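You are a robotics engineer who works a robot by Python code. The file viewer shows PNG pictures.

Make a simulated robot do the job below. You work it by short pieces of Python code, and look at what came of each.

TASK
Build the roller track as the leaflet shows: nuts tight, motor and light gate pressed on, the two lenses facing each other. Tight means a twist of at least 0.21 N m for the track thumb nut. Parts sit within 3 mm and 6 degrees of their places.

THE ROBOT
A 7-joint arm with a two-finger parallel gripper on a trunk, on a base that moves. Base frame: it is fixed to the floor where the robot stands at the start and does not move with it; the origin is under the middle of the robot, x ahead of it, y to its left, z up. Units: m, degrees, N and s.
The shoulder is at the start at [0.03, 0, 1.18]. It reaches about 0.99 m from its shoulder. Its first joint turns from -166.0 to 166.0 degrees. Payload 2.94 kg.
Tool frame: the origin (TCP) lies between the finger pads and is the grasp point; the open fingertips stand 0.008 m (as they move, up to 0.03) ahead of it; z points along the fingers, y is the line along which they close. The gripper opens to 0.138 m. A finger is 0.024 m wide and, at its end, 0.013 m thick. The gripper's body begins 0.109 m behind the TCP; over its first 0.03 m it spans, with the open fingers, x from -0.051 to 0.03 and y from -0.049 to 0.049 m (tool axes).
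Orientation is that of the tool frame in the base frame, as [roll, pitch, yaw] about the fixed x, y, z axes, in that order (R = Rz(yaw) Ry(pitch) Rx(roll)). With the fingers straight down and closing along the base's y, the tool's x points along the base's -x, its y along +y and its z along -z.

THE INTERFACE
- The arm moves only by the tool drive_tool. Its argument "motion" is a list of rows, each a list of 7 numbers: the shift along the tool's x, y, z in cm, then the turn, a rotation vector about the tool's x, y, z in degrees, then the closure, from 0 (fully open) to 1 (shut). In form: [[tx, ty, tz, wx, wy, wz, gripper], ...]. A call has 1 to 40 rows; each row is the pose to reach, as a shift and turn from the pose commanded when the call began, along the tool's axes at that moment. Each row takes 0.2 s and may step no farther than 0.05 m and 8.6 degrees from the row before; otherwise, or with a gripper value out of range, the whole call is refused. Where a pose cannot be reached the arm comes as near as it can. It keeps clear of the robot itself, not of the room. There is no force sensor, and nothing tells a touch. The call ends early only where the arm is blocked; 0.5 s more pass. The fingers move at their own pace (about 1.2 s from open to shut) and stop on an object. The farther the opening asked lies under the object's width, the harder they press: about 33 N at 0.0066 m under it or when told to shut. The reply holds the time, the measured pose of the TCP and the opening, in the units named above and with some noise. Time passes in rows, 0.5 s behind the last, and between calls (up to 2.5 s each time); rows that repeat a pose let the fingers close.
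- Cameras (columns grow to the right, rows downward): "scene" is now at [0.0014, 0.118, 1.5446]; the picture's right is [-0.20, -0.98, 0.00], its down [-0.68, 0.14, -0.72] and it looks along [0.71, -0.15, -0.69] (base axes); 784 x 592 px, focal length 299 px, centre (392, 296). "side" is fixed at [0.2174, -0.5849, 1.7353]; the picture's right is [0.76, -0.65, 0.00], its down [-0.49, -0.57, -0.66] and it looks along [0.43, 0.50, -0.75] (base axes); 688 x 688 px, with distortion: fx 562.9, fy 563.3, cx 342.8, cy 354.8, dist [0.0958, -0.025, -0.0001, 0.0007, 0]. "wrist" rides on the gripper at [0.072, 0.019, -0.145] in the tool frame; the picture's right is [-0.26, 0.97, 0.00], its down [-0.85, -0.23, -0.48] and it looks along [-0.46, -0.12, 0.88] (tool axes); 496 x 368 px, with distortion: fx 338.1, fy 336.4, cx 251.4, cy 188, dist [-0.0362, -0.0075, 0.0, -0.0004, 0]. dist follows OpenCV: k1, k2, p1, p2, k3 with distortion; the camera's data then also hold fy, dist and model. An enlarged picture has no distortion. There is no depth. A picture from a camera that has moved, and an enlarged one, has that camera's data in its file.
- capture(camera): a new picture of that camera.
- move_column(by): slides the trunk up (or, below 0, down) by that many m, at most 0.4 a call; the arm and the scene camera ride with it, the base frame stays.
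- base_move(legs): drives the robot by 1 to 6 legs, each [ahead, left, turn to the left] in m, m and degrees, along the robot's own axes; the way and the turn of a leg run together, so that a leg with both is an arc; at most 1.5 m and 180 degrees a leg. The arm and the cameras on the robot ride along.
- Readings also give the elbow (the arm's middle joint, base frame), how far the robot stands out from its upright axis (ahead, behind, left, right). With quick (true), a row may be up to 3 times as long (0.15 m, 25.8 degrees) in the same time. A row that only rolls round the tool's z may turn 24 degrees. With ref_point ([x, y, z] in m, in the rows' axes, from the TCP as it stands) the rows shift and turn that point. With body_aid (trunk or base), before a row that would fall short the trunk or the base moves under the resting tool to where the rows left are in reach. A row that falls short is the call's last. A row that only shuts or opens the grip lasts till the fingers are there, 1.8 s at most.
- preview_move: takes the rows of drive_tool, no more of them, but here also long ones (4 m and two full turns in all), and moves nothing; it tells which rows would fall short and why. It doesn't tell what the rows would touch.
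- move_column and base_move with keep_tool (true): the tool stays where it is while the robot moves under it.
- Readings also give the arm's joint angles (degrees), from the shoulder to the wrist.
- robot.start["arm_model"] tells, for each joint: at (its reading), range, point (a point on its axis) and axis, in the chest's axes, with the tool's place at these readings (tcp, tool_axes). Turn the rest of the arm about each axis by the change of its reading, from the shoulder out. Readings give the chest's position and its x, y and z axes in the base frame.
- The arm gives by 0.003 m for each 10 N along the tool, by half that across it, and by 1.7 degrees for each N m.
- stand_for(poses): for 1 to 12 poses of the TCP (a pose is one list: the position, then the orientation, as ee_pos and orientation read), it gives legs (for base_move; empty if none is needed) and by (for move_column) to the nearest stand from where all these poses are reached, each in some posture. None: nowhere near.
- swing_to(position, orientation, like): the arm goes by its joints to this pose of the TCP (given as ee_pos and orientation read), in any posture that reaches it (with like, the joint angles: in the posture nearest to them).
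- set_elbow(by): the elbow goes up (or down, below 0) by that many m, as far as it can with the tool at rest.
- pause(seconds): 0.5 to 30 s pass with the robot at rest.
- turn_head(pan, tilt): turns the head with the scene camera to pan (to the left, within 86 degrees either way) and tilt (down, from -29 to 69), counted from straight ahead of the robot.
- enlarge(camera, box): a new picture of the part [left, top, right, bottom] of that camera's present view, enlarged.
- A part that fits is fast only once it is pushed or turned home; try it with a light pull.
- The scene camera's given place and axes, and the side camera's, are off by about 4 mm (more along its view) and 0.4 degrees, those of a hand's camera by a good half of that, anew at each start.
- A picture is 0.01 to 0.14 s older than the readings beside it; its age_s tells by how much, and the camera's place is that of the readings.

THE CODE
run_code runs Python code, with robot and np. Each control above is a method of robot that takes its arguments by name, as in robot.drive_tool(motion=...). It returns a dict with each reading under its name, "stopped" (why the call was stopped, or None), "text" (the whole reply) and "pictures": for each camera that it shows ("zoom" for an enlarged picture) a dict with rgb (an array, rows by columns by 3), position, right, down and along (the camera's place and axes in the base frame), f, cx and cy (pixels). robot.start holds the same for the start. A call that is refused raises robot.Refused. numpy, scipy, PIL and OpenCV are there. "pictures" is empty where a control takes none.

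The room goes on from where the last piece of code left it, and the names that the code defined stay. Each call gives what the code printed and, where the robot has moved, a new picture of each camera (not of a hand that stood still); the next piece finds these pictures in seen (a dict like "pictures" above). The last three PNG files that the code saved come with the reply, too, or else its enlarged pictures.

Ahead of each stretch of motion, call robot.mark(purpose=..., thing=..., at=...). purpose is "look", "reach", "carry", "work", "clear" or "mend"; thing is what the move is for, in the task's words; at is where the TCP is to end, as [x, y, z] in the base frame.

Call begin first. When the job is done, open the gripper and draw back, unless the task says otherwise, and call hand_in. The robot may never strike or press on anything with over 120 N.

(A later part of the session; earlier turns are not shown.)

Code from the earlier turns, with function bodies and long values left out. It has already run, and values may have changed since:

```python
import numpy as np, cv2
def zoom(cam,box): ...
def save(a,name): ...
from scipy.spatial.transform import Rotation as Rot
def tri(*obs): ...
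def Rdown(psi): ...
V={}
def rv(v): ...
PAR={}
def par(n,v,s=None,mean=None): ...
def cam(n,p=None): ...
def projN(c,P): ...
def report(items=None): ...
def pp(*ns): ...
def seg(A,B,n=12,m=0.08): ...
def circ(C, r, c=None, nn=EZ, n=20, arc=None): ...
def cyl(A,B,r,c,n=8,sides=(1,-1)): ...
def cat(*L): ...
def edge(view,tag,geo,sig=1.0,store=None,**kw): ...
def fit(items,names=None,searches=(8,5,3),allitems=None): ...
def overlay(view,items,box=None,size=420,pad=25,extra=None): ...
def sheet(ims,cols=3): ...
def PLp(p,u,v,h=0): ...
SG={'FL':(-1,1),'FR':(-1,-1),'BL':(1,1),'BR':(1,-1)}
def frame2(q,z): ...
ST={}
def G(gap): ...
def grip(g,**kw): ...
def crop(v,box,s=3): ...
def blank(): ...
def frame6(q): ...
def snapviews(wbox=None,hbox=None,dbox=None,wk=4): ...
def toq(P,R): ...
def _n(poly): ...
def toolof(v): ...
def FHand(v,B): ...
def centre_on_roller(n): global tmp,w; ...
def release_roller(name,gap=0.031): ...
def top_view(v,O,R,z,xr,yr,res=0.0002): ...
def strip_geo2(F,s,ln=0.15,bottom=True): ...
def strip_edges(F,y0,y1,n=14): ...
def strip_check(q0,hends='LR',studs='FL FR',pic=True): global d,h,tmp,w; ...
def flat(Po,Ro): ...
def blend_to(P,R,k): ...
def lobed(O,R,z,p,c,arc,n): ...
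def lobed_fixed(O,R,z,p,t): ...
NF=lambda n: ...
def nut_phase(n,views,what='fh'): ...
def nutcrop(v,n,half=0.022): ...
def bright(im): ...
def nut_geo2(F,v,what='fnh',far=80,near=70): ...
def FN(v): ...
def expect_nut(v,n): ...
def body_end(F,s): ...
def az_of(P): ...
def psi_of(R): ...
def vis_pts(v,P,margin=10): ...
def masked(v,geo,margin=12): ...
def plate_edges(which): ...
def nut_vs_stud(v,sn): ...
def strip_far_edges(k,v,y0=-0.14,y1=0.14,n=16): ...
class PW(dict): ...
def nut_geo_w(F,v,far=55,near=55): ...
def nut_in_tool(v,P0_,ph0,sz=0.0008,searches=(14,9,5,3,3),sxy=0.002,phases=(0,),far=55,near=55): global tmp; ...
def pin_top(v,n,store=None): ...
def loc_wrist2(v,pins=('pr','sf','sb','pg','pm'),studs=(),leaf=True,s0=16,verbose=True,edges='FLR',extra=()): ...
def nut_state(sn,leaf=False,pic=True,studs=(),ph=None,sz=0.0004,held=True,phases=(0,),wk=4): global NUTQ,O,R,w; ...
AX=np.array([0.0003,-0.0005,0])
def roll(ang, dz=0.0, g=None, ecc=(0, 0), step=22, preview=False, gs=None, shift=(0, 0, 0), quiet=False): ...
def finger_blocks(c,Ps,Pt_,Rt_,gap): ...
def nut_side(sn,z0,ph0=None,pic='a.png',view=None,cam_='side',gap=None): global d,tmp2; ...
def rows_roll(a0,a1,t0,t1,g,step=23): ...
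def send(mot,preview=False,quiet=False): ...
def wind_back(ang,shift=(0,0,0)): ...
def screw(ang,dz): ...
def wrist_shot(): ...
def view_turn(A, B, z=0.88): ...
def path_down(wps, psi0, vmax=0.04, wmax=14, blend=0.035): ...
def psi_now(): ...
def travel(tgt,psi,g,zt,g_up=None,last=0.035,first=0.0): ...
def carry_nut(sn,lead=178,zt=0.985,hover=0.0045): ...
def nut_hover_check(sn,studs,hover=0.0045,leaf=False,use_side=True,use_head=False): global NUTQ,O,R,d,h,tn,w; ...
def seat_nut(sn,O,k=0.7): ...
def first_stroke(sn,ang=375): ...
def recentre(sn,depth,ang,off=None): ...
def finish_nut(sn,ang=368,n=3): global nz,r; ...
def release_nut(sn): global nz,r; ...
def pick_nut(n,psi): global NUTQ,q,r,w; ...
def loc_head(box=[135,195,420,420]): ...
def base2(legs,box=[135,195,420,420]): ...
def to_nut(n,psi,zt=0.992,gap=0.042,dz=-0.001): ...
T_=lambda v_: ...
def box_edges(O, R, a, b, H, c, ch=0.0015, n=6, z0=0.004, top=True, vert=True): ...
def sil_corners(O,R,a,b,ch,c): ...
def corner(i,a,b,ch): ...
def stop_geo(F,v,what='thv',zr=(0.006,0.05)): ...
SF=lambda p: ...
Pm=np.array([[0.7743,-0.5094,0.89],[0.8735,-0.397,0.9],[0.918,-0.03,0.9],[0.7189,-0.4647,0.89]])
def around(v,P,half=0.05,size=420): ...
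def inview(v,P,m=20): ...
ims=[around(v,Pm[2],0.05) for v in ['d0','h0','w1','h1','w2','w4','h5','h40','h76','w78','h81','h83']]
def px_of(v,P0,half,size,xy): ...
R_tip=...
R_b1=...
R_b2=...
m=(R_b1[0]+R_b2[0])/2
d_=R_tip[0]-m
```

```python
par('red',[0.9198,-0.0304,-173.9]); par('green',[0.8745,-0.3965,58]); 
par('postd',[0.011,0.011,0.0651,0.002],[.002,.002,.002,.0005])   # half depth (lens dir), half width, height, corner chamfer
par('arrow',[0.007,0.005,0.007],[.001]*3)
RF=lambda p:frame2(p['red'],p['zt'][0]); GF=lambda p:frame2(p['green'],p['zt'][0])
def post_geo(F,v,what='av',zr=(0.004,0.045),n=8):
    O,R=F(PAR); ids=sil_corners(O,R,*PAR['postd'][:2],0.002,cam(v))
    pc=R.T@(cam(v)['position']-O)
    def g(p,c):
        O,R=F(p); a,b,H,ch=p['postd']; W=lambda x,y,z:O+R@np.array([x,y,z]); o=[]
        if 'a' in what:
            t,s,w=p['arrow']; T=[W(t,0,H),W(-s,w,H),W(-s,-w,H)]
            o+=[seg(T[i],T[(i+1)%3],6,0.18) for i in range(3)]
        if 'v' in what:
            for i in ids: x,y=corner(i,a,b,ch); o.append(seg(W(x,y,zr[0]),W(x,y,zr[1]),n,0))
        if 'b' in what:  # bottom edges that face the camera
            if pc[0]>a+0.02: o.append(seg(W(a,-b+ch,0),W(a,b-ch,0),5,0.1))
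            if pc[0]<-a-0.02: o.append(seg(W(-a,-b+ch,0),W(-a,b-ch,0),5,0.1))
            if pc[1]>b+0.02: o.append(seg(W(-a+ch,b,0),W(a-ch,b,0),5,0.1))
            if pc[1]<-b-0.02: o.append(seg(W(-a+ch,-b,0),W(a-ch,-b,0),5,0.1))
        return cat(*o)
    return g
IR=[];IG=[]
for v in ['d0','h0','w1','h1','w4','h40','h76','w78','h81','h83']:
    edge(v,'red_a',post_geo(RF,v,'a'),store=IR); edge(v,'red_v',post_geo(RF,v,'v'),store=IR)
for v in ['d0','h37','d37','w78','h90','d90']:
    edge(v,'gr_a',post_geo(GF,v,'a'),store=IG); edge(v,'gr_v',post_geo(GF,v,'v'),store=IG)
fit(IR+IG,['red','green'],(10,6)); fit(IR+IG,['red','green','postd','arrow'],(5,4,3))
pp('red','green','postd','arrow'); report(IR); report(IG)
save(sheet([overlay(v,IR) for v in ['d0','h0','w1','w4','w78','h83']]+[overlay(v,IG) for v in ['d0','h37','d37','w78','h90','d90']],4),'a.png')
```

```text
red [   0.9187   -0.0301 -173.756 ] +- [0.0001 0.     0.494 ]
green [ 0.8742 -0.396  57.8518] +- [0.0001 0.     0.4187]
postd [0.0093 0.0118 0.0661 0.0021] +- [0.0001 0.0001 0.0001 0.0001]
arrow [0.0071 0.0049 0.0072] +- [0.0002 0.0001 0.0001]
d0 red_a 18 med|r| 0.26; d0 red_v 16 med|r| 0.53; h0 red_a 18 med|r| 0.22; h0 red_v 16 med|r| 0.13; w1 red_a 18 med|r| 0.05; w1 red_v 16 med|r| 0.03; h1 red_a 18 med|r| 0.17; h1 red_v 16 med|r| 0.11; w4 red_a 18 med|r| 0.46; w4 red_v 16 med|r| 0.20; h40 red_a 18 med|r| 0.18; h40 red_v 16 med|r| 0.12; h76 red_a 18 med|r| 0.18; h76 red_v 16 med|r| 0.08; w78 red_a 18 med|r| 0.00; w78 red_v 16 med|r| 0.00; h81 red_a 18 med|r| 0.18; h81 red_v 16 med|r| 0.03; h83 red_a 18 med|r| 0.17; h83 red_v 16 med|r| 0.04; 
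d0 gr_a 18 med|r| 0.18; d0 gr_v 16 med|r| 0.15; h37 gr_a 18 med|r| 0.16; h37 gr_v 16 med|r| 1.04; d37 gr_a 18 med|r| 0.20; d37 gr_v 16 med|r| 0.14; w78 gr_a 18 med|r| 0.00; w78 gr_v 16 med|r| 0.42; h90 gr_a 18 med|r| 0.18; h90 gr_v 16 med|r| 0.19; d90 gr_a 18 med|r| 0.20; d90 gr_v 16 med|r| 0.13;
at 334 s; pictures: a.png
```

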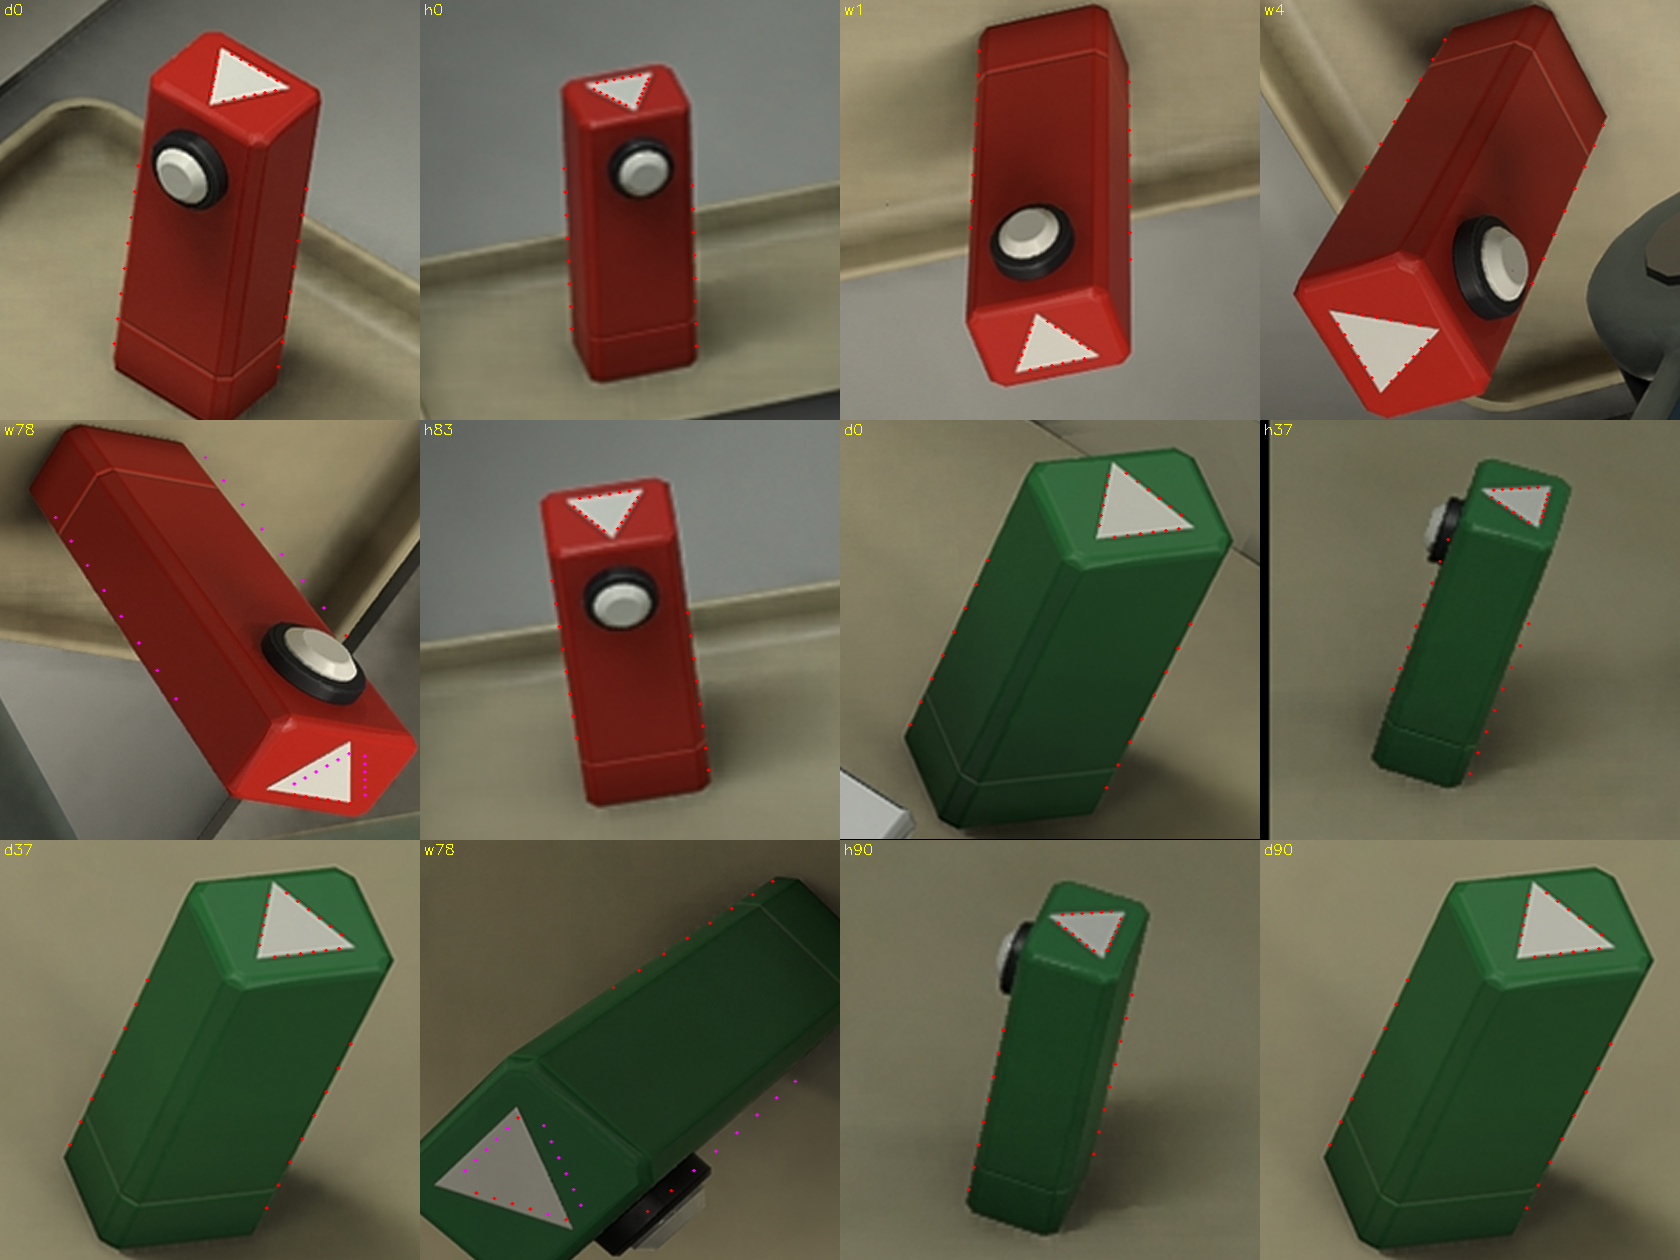

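```python
IR=[i for i in IR if i['view']!='w78']; IG=[i for i in IG if i['view']!='w78']
for v in ['d0','h0','w1','h1','w4','h40','h76','h81','h83']:
    edge(v,'red_v',post_geo(RF,v,'v'),store=IR); edge(v,'red_b',post_geo(RF,v,'b'),store=IR,sig=2)
for v in ['d0','h37','d37','h90','d90']:
    edge(v,'gr_v',post_geo(GF,v,'v'),store=IG); edge(v,'gr_b',post_geo(GF,v,'b'),store=IG,sig=2)
fit(IR+IG,['red','green','postd','arrow'],(4,3,3)); pp('red','green','postd','arrow')
par('motor',[0.7743,-0.5094]); par('motd',[0.018,0.040,0.0172,0.0452,0.0022,0.0178],[.002,.002,.002,.002,.0005,.002])  # body r, top h, top-face r, shaft top h, shaft top r, cap r
MF=lambda p:frame2(np.r_[p['motor'],0],p['zt'][0])
def motor_geo(F,what='vtsb',zr=(0.004,0.03)):
    def g(p,c):
        O,R=F(p); r,H,rt,Hs,rs,rc=p['motd']; z=R[:,2]; o=[]
        if 'v' in what: o.append(cyl(O+z*zr[0],O+z*zr[1],r,c,n=7))
        if 't' in what: o.append(circ(O+z*H,rt,c,nn=z,n=12,arc=(180,75)))
        if 'n' in what: o.append(circ(O+z*H,rt,c,nn=z,n=12,arc=(0,75)))
        if 's' in what: o.append(circ(O+z*Hs,rs,c,nn=z,n=8))
        if 'b' in what: o.append(circ(O+z*0.0005,r-0.0003,c,nn=z,n=9,arc=(0,60)))
        return cat(*o)
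    return g
IM=[]
for v in ['d0','d37','d90']: edge(v,'mot',motor_geo(MF,'vtsb'),store=IM)
for v in ['h37','h90']: edge(v,'mot',motor_geo(MF,'vts',(0.022,0.032)),store=IM)
fit(IM,['motor','motd'],(10,6,4,3)); pp('motor','motd'); report(IM)
save(sheet([overlay(v,IM,size=560) for v in ['d0','d90','h37','h90']],2),'a.png')
```

```text
red [   0.9187   -0.0301 -173.6582] +- [0.0001 0.     0.449 ]
green [ 0.8744 -0.3959 56.429 ] +- [0.0001 0.     0.4216]
postd [0.0088 0.0118 0.066  0.0017] +- [0.0001 0.0001 0.0001 0.0001]
arrow [0.0072 0.005  0.0071] +- [0.0002 0.0001 0.0001]
motor [ 0.7738 -0.5096] +- [0.0001 0.    ]
motd [0.017  0.0404 0.0157 0.0459 0.0029 0.0178] +- [0.     0.0002 0.0001 0.0001 0.0001 0.002 ]
d0 mot 43 med|r| 0.21; d37 mot 43 med|r| 0.19; d90 mot 43 med|r| 0.20; h37 mot 34 med|r| 0.58; h90 mot 34 med|r| 0.52;
at 334 s; pictures: a.png
```

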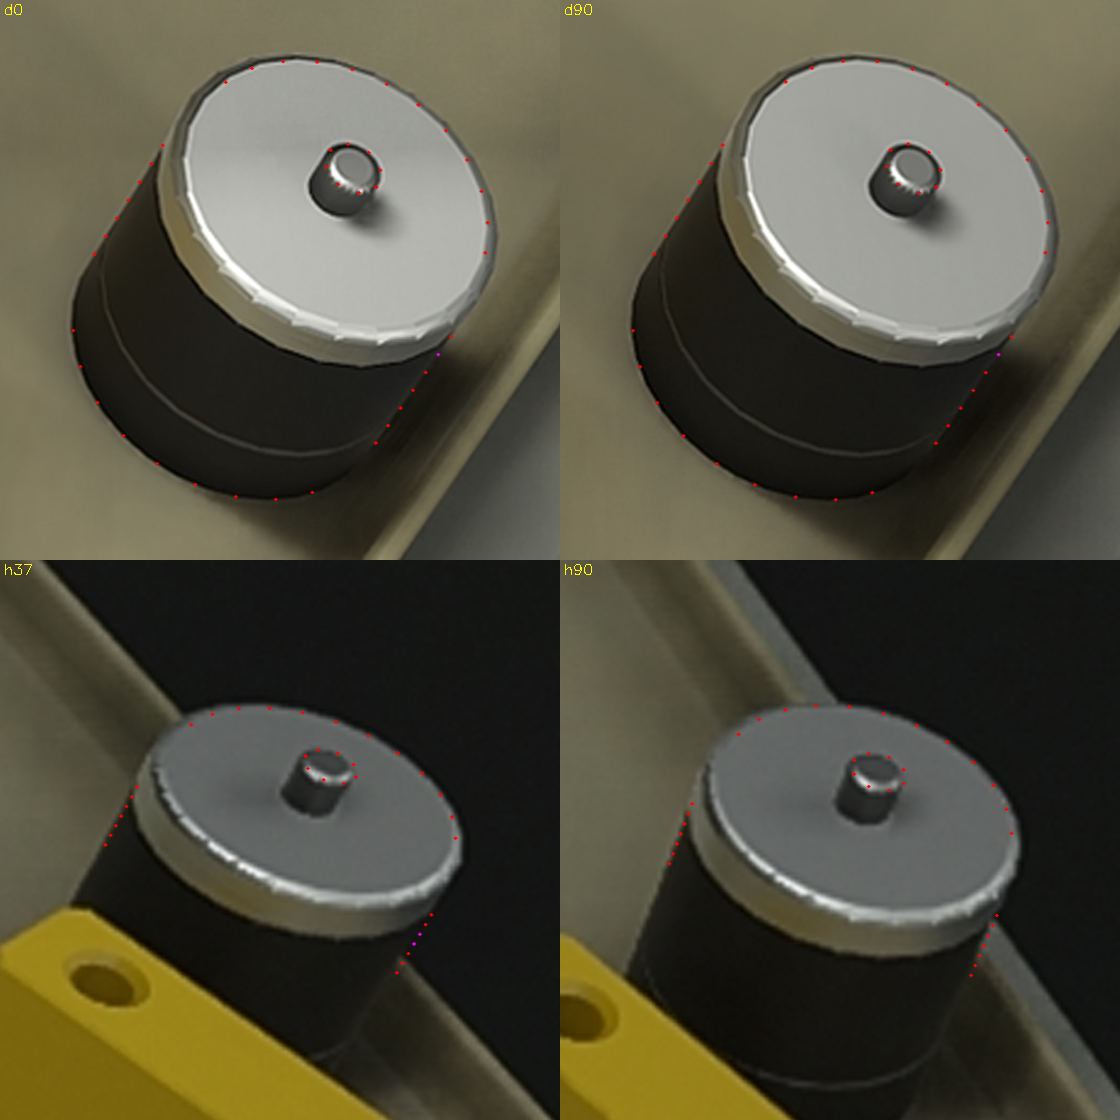

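```python
zt=PAR['zt'][0]; zp=PAR['zp'][0]
tgt=np.r_[PAR['stop'][:2],zt+0.030+0.0275]
robot.mark(purpose='reach',thing='end stop',at=[round(float(x),4) for x in tgt])
print(psi_now())
r=travel(tgt,PAR['stop'][2],G(0.042),0.995,last=0.045,first=0.03)
w,h,d=snapviews([0,0,496,368],None,[490,460,620,560])
save(sheet([cv2.resize(V[w]['rgb'],None,fx=0.5,fy=0.5,interpolation=cv2.INTER_AREA),V[d]['rgb']],2),'a.png'); print(w,d)
```

```text
-160.26908007216318
psi -160.3 -> 25.9, rows 27
t 339.6 P [ 0.7186 -0.4639  0.9239] dP mm [-0.3  0.8  1. ] dR [-0.26  0.32 -0.13] gap 0.0417 q [29.0, 41.6, -7.7, 95.9, 7.0, 43.2, -60.3]
w91 d91
at 340 s; pictures: scene, wrist, side, a.png
```

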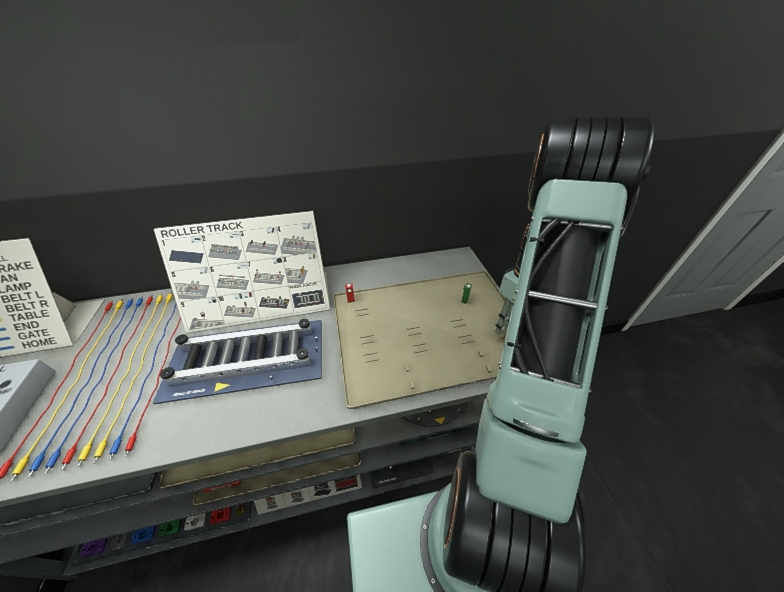

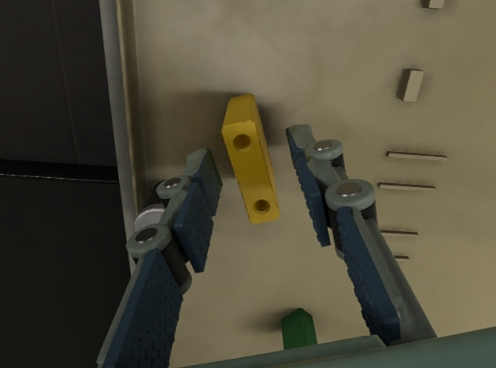

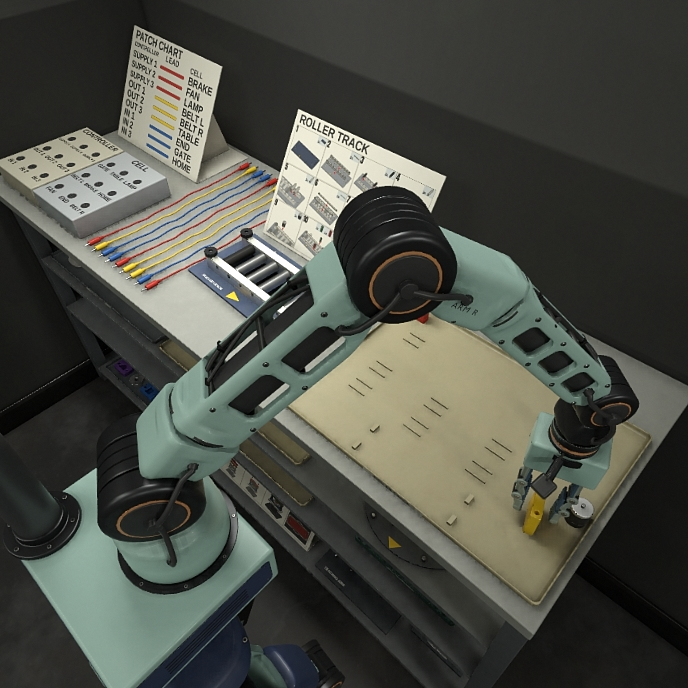

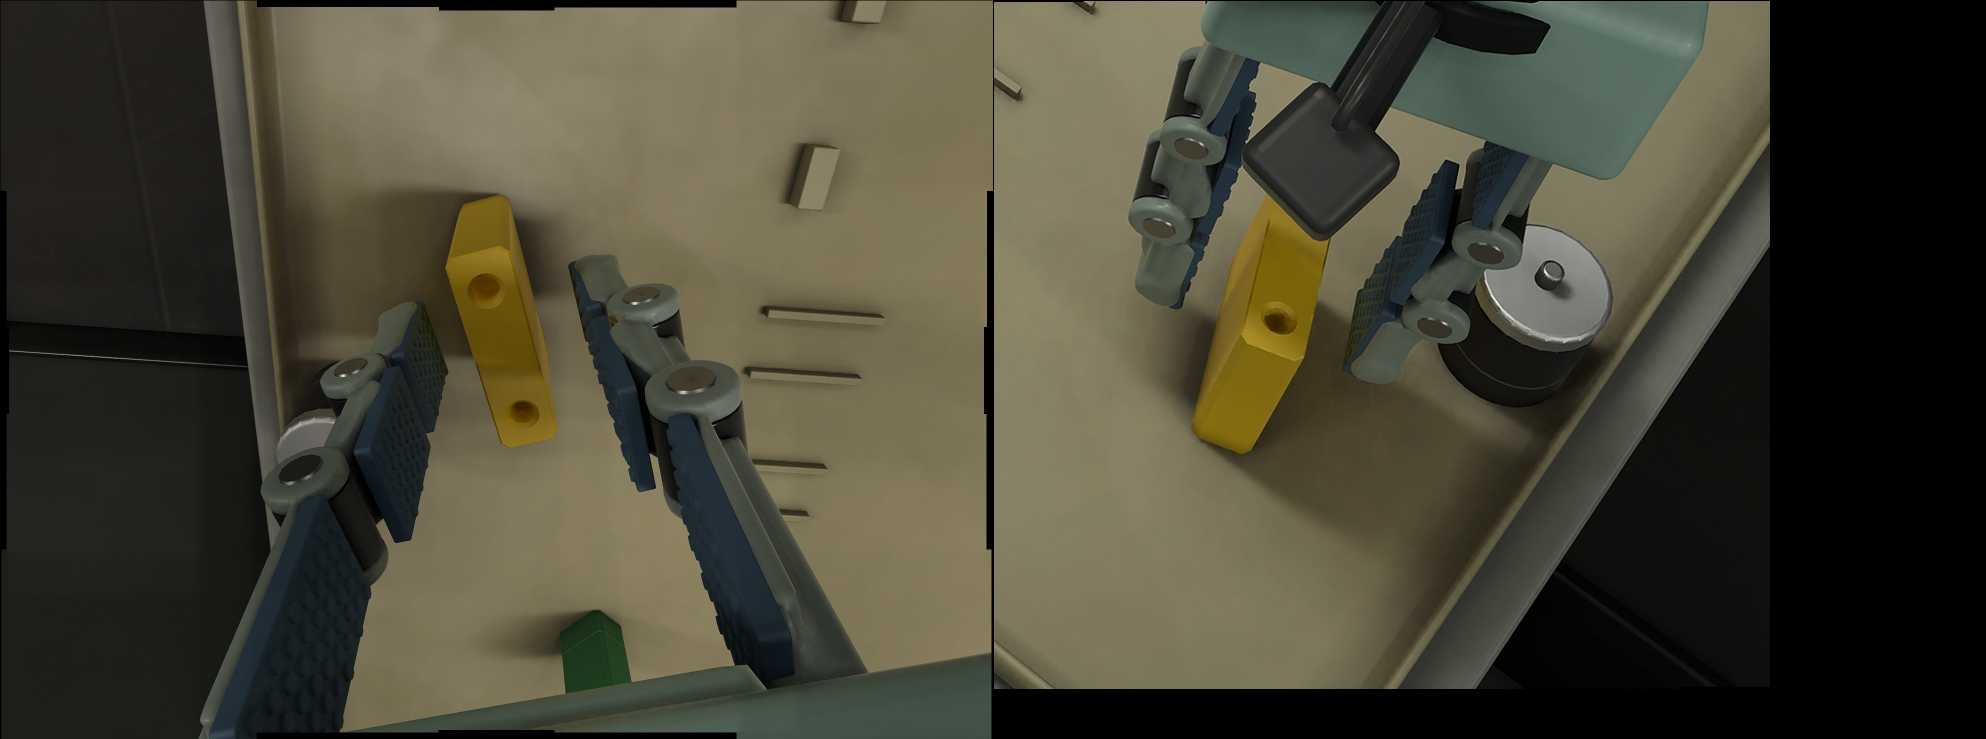

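```python
par('v_w91',np.zeros(6),[.003]*3+[.15]*3)
IS=[]; edge('w91','st',stop_geo(SF,'w91','tv',zr=(0.008,0.05)),store=IS); edge('w91','sth',stop_geo(SF,'w91','h'),store=IS)
for it in IS: it['c']=6
fit(IS[:1],['v_w91'],(20,12,8))
for it in IS: it['c']=1.5
fit(IS,['v_w91'],(6,4,3)); pp('v_w91'); report(IS)
Pt,Rt=toolof('w91'); O,R=SF(PAR); print('tool',Pt,psi_of(Rt),'cmd',ST['P']); print('stop in tool',Rt.T@(O-Pt)-AX)
hN=loc_head()
save(sheet([overlay('w91',IS,size=800),around(hN,PLp(PAR,0,0,0.02),0.23,1100)[150:950]],2),'a.png')
```

```text
v_w91 [ 0.0008 -0.0002  0.0001  0.03    0.0065 -0.0409] +- [0.0002 0.0004 0.0003 0.1319 0.0798 0.0815]
w91 st 42 med|r| 0.56; w91 sth 14 med|r| 1.25; 
tool [ 0.7195 -0.4639  0.9234] 25.649342593771134 cmd [ 0.7189 -0.4647  0.9229]
stop in tool [0.0002 0.0001 0.058 ]
h92 90 7 [-0.0003 -0.     -0.0002  0.0031 -0.0071 -0.0093] [0.0004 0.0005 0.0003 0.028  0.0269 0.0158]
at 340 s; pictures: none, as the robot has not moved
```

```python
r=grip(1.0)
w,h,d=snapviews([150,40,380,280],None,None)
par('v_'+w,np.zeros(6),[.0005]*3+[.1]*3)
par('hand',[0.0005,-0.0004,0.058,0,0,0],[.003,.002,.003,2,2,2])
B_ST=np.array([[-1.,0,0],[0,1,0],[0,0,-1]])
IH=[]; F_=FHand(w,B_ST); edge(w,'st',stop_geo(F_,w,'tv',zr=(0.008,0.05)),store=IH)
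fit(IH,['hand'],(10,6,4,3)); pp('hand'); report(IH)
save(sheet([overlay(w,IH,size=800),around(hN,PLp(PAR,0,0,0.02),0.23,1100)[150:950]],1),'a.png')
```

```text
t 340.3 P [ 0.7188 -0.4642  0.9236] dP mm [-0.1  0.5  0.7] dR [-0.22  0.23 -0.23] gap 0.0162 q [29.0, 41.6, -7.7, 95.8, 7.0, 43.1, -60.4] chestz 1.1813
hand [ 0.0018  0.0003  0.0572 -0.8371  0.521  -0.3423] +- [0.0005 0.0003 0.0005 0.251  0.373  0.1558]
w93 st 42 med|r| 0.18;
at 340 s; pictures: scene, wrist, side, a.png
```

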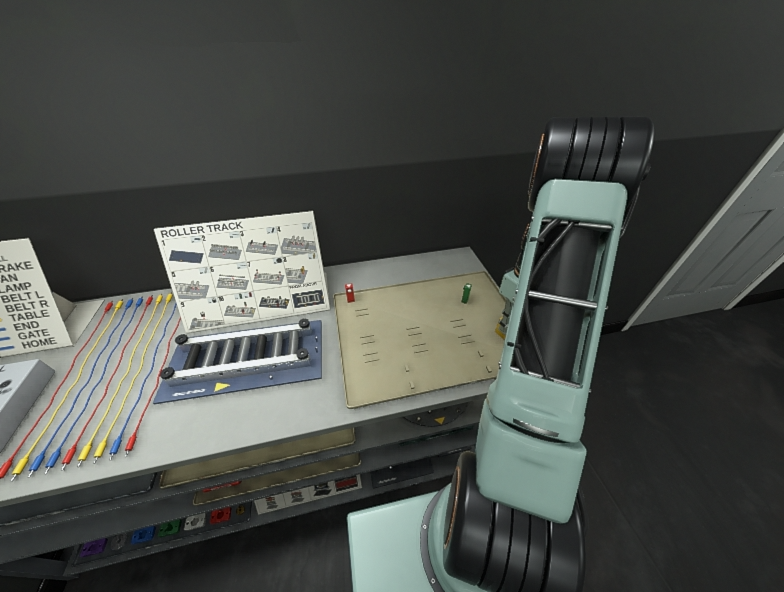

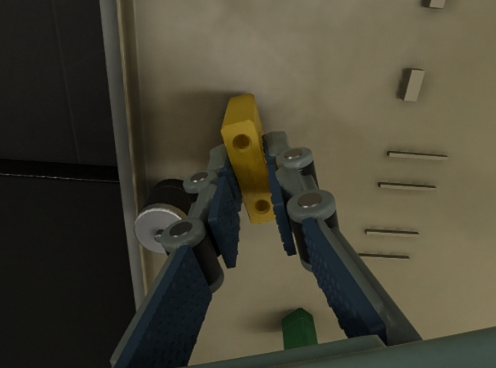

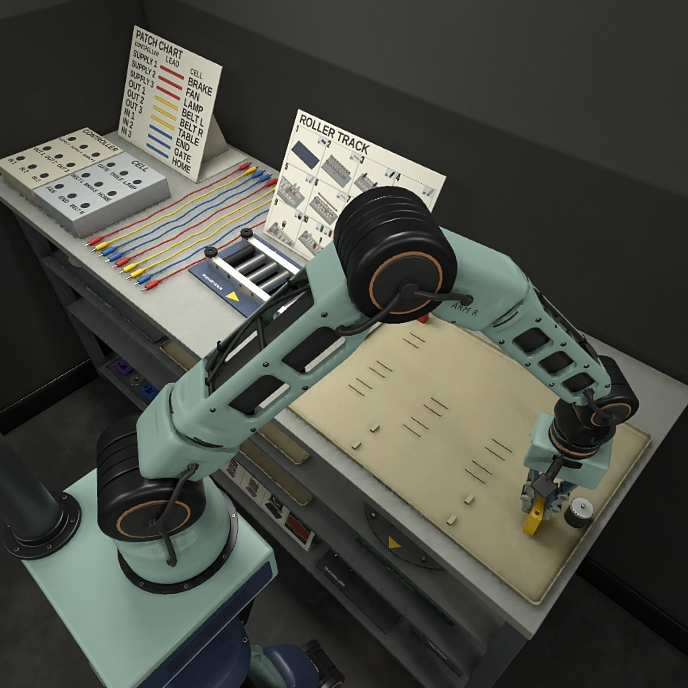

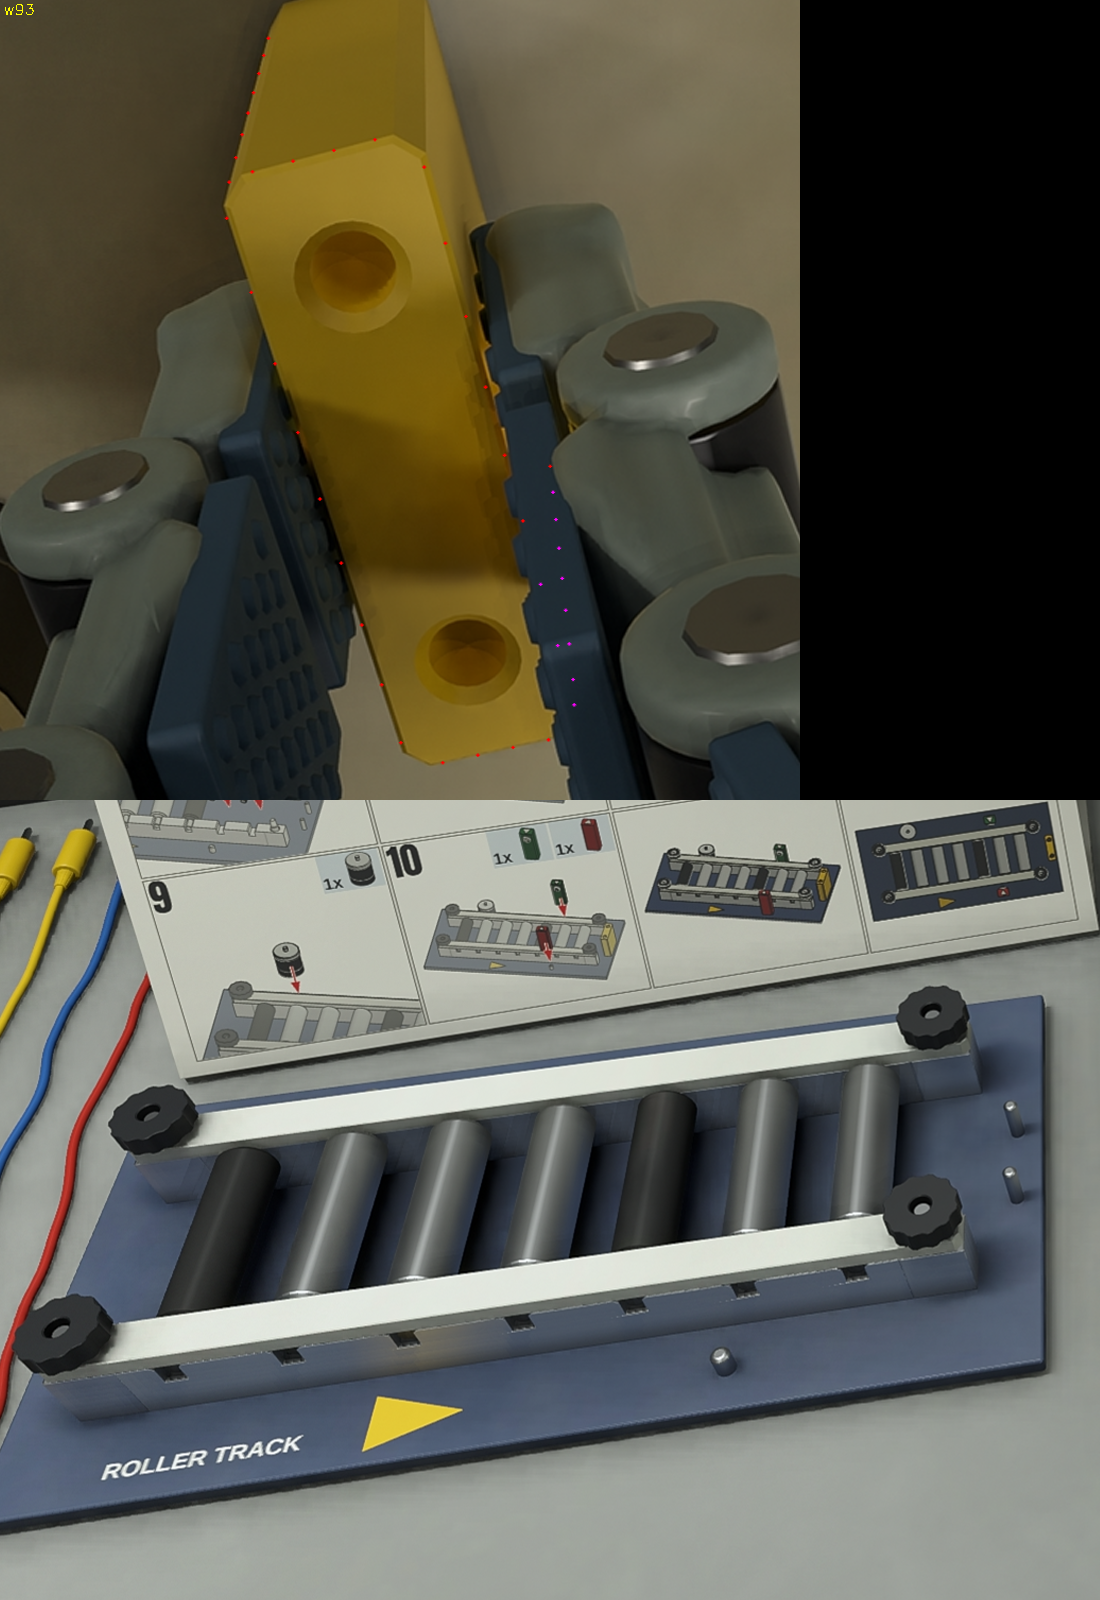

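```python
z1=zoom('wrist',[220,120,262,162])['rgb']
c=cam('w1'); P0=np.array([0.93,0.22,0.98])
u=px_of('w1',P0,0.24,1300,(172,510)); a=crop('w1',[u[0]-70,u[1]-70,u[0]+70,u[1]+70],4)
u=px_of('w1',P0,0.24,1300,(428,455)); b=crop('w1',[u[0]-70,u[1]-70,u[0]+70,u[1]+70],4)
z2=zoom('scene',[283,262,313,285])['rgb']
save(sheet([cv2.resize(z1,(560,560)),a,b,cv2.resize(z2,(730,560))],2),'a.png')
```

```text
at 340 s; pictures: a.png
```

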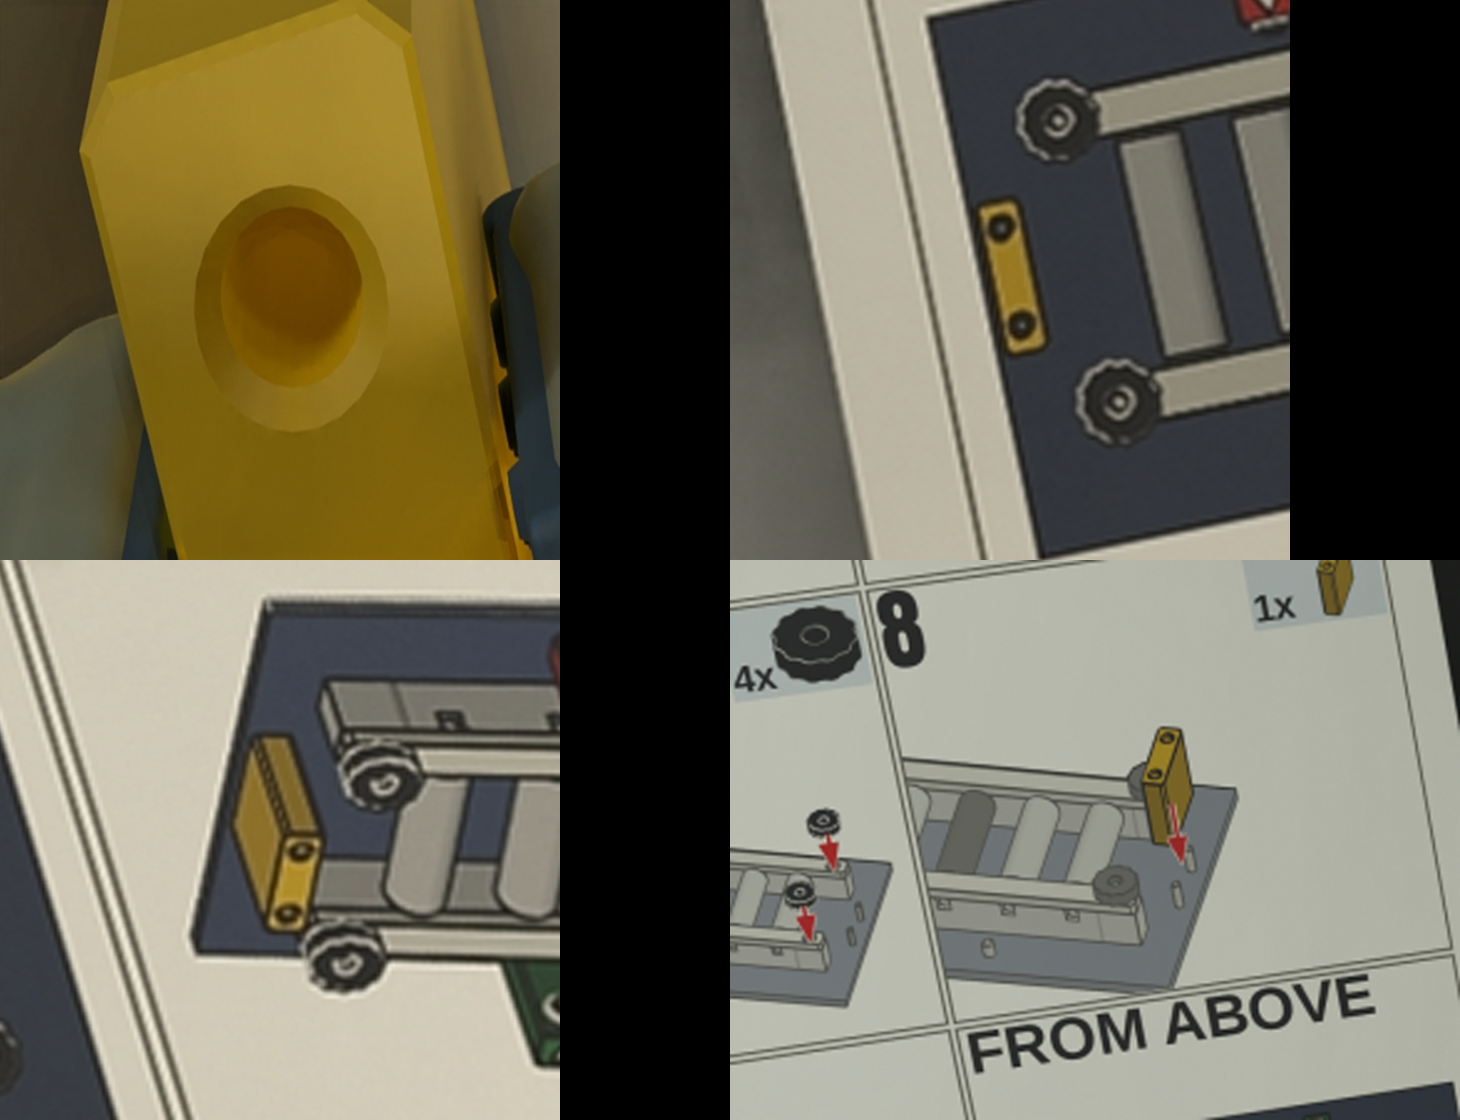

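```python
yaw=PAR['pl'][2]; Cst=PLp(PAR,0,PAR['ps'][1],0)
Rt=Rdown(yaw); off=np.array([0.0008,-0.0003,0.0575])
tgt=Cst+[0,0,0.0198+0.006]-Rt@off
robot.mark(purpose='carry',thing='end stop',at=[round(float(x),4) for x in Cst-Rt@off])
r=travel(tgt,yaw,1.0,0.978,last=0.015,first=0.012)
w,h,d=snapviews([0,0,496,368],[290,310,350,380],[335,270,400,350])
save(cv2.resize(V[w]['rgb'],None,fx=0.7,fy=0.7,interpolation=cv2.INTER_AREA),'a.png'); print(w,h,d)
save(sheet([V[h]['rgb'],V[d]['rgb']],2),'b.png')
```

```text
psi 25.9 -> 3.5, rows 18
t 344.4 P [0.742  0.0646 0.9531] dP mm [ 0.3 -0.4 -1.3] dR [-0.11  0.09 -0.13] gap 0.0162 q [-28.8, 42.0, -7.1, 88.9, 6.2, 49.7, 21.4]
w94 h94 d94
at 344 s; pictures: scene, wrist, side, a.png, b.png
```

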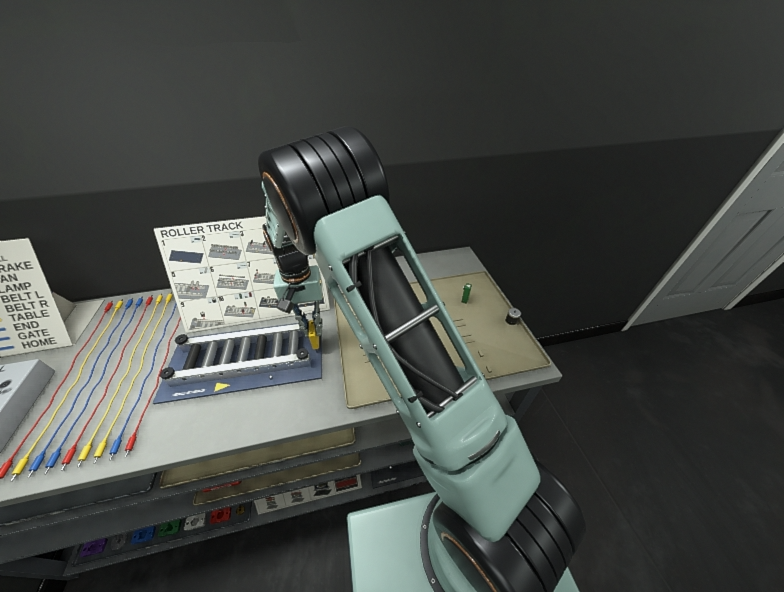

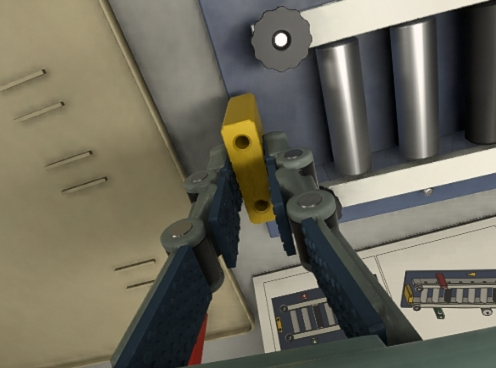

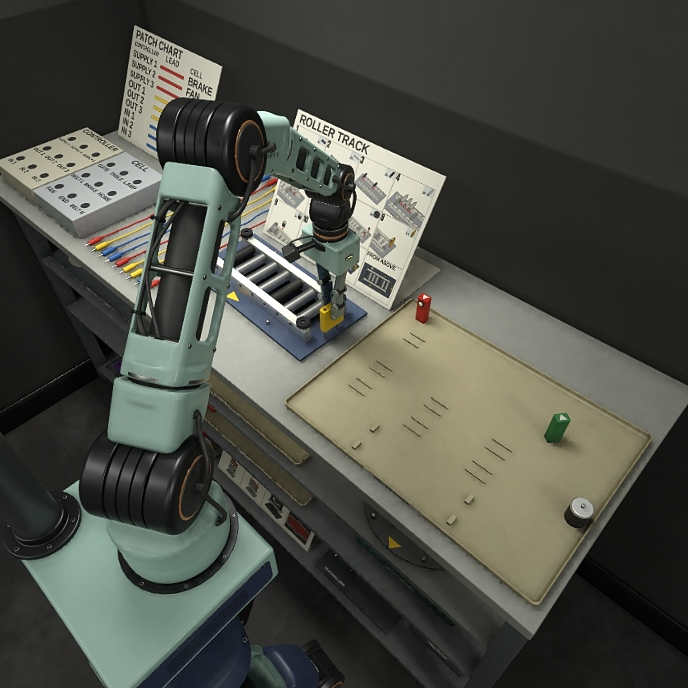

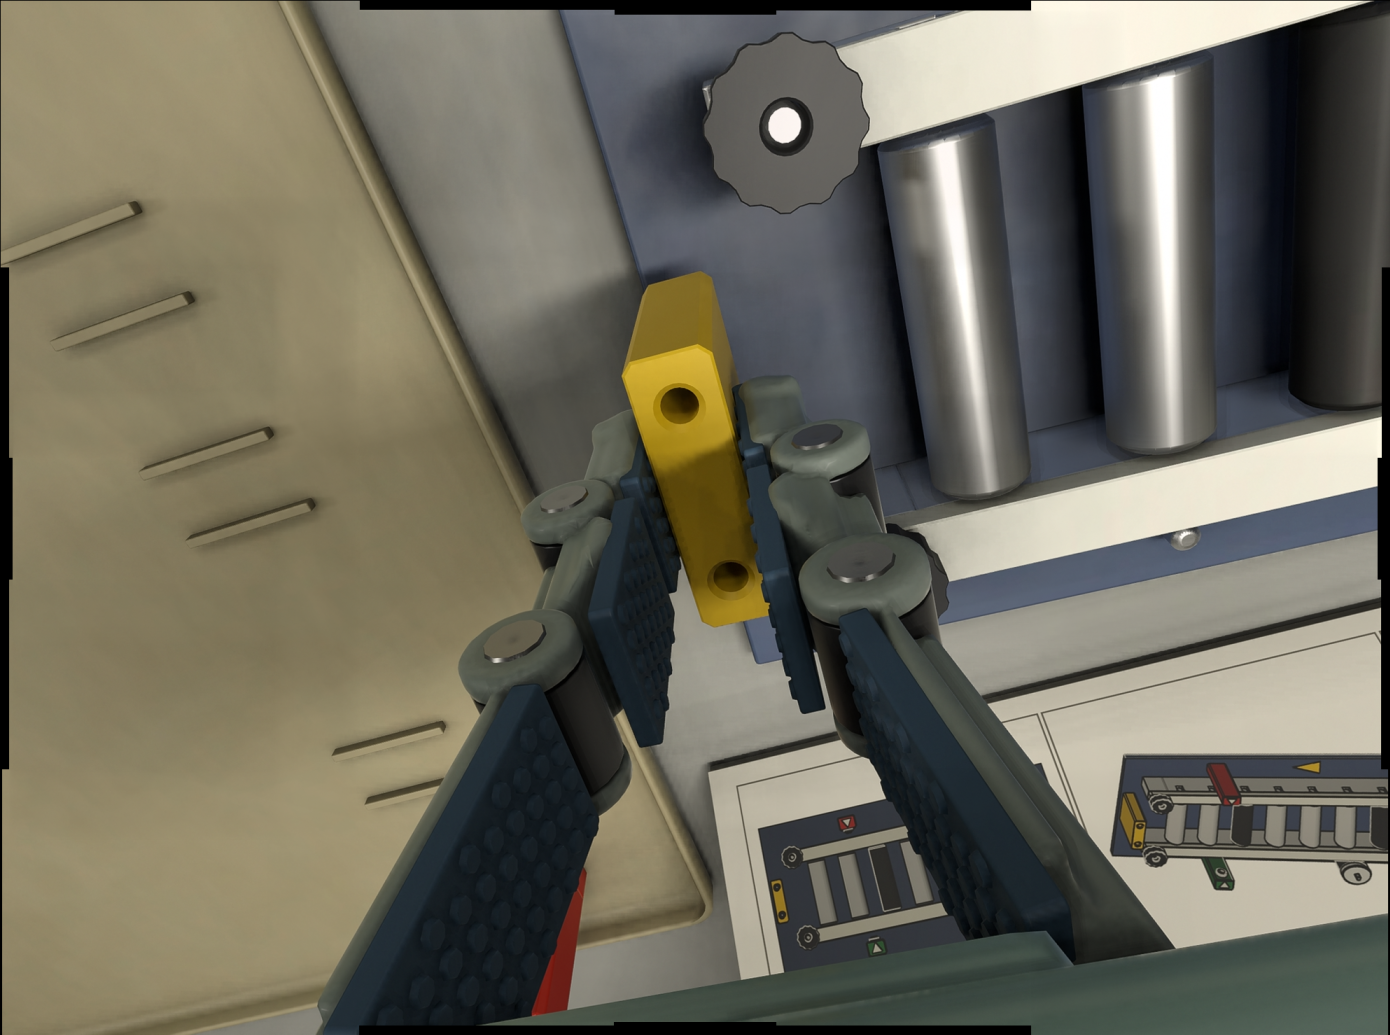

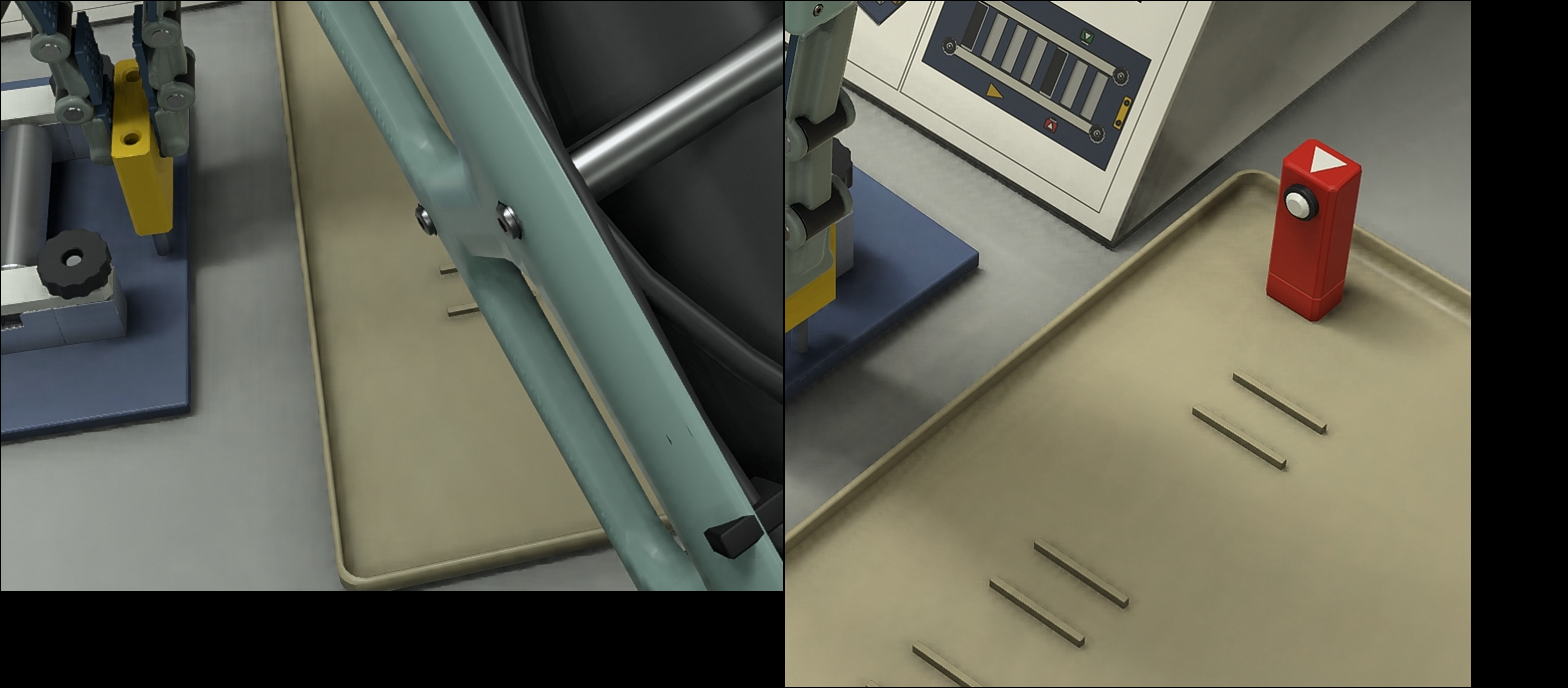

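```python
hN=loc_head(); _,_,dN=snapviews(None,None,[280,270,394,384])
DONE={'sf','sb'}
its=loc_wrist2('w94',pins=('pg',),studs=('FR',) if 'FR' in SG else (),edges='R')
print(SG)
Pt,Rt_=toolof('w94'); O=Pt+Rt_@np.array([0.0008,-0.0003,0.0575]); print(Pt,psi_of(Rt_))
par('held',toq(O,rv([0,0,psi_of(Rt_)])),[.004]*3+[1.5,1.5,3])
HF=lambda p:frame6(p['held'])
def vis_geo(v,g0,gap,extra=None):
    P_,_=g0(PAR,cam(v)); m=~finger_blocks(cam(v),P_,Pt,Rt_,gap)
    return lambda p,c:tuple(x[m] for x in g0(p,c))
def stop_geo2(F,v):
    g1=stop_geo(F,v,'tv',zr=(0.004,0.05)); O,R=F(PAR); pc=R.T@(cam(v)['position']-O)
    def g(p,c):
        O,R=F(p); a,b,H,_=p['stopd']; W=lambda x,y,z:O+R@np.array([x,y,z]); o=[g1(p,c)]
        sx=np.sign(pc[0]); sy=np.sign(pc[1])
        o.append(seg(W(sx*a,-b+.002,0.0005),W(sx*a,b-.002,0.0005),5,0.1))
        if abs(pc[1])>0.05: o.append(seg(W(-a+.002,sy*b,0.0005),W(a-.002,sy*b,0.0005),10,0.05))
        return cat(*o)
    return g
IH=[]
for v in ['w94',hN,dN]: edge(v,'st',vis_geo(v,stop_geo2(HF,v),0.0162),store=IH,sig=2 if v[0]=='w' else 1)
fit(IH,['held'],(10,6,4,3)); pp('held'); report(IH)
O,R=HF(PAR); Rp=rv([0,0,yaw]); print('bottom off (u,v,h) mm',np.round(Rp.T@(O-Cst)*1000,2),'rot',Rot.from_matrix(Rp.T@R).as_rotvec(degrees=True))
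save(sheet([overlay(v,IH,size=600,pad=50) for v in ['w94',hN,dN]],3),'a.png')
```

```text
h95 59 7 [-0.0002  0.      0.0001 -0.0036 -0.0102  0.0036] [0.0004 0.0005 0.0003 0.0284 0.0283 0.0195]
w94 7 0 [ 0.0021 -0.0001  0.0003 -0.0086  0.0105  0.1242] [0.0002 0.0003 0.0002]
w94 leaf 14 med|r| 0.21; w94 FRt 10 med|r| 0.12; w94 cF 6 med|r| 0.49; w94 cB 11 med|r| 0.47; w94 peR 10 med|r| 0.18; 
{'FL': (-1, 1), 'FR': (-1, -1), 'BL': (1, 1), 'BR': (1, -1)}
[0.7437 0.0649 0.9525] 3.2736105027924483
held [ 0.7427  0.0643  0.8945 -0.1066 -0.0938  3.1854] +- [0.0001 0.0001 0.0001 0.1383 0.1345 0.1918]
w94 st 26 med|r| 0.91; h95 st 33 med|r| 0.36; d96 st 35 med|r| 0.18; 
bottom off (u,v,h) mm [ 1.75 -0.49 23.44] rot [-0.1069 -0.0935 -0.3402]
at 344 s; pictures: a.png
```

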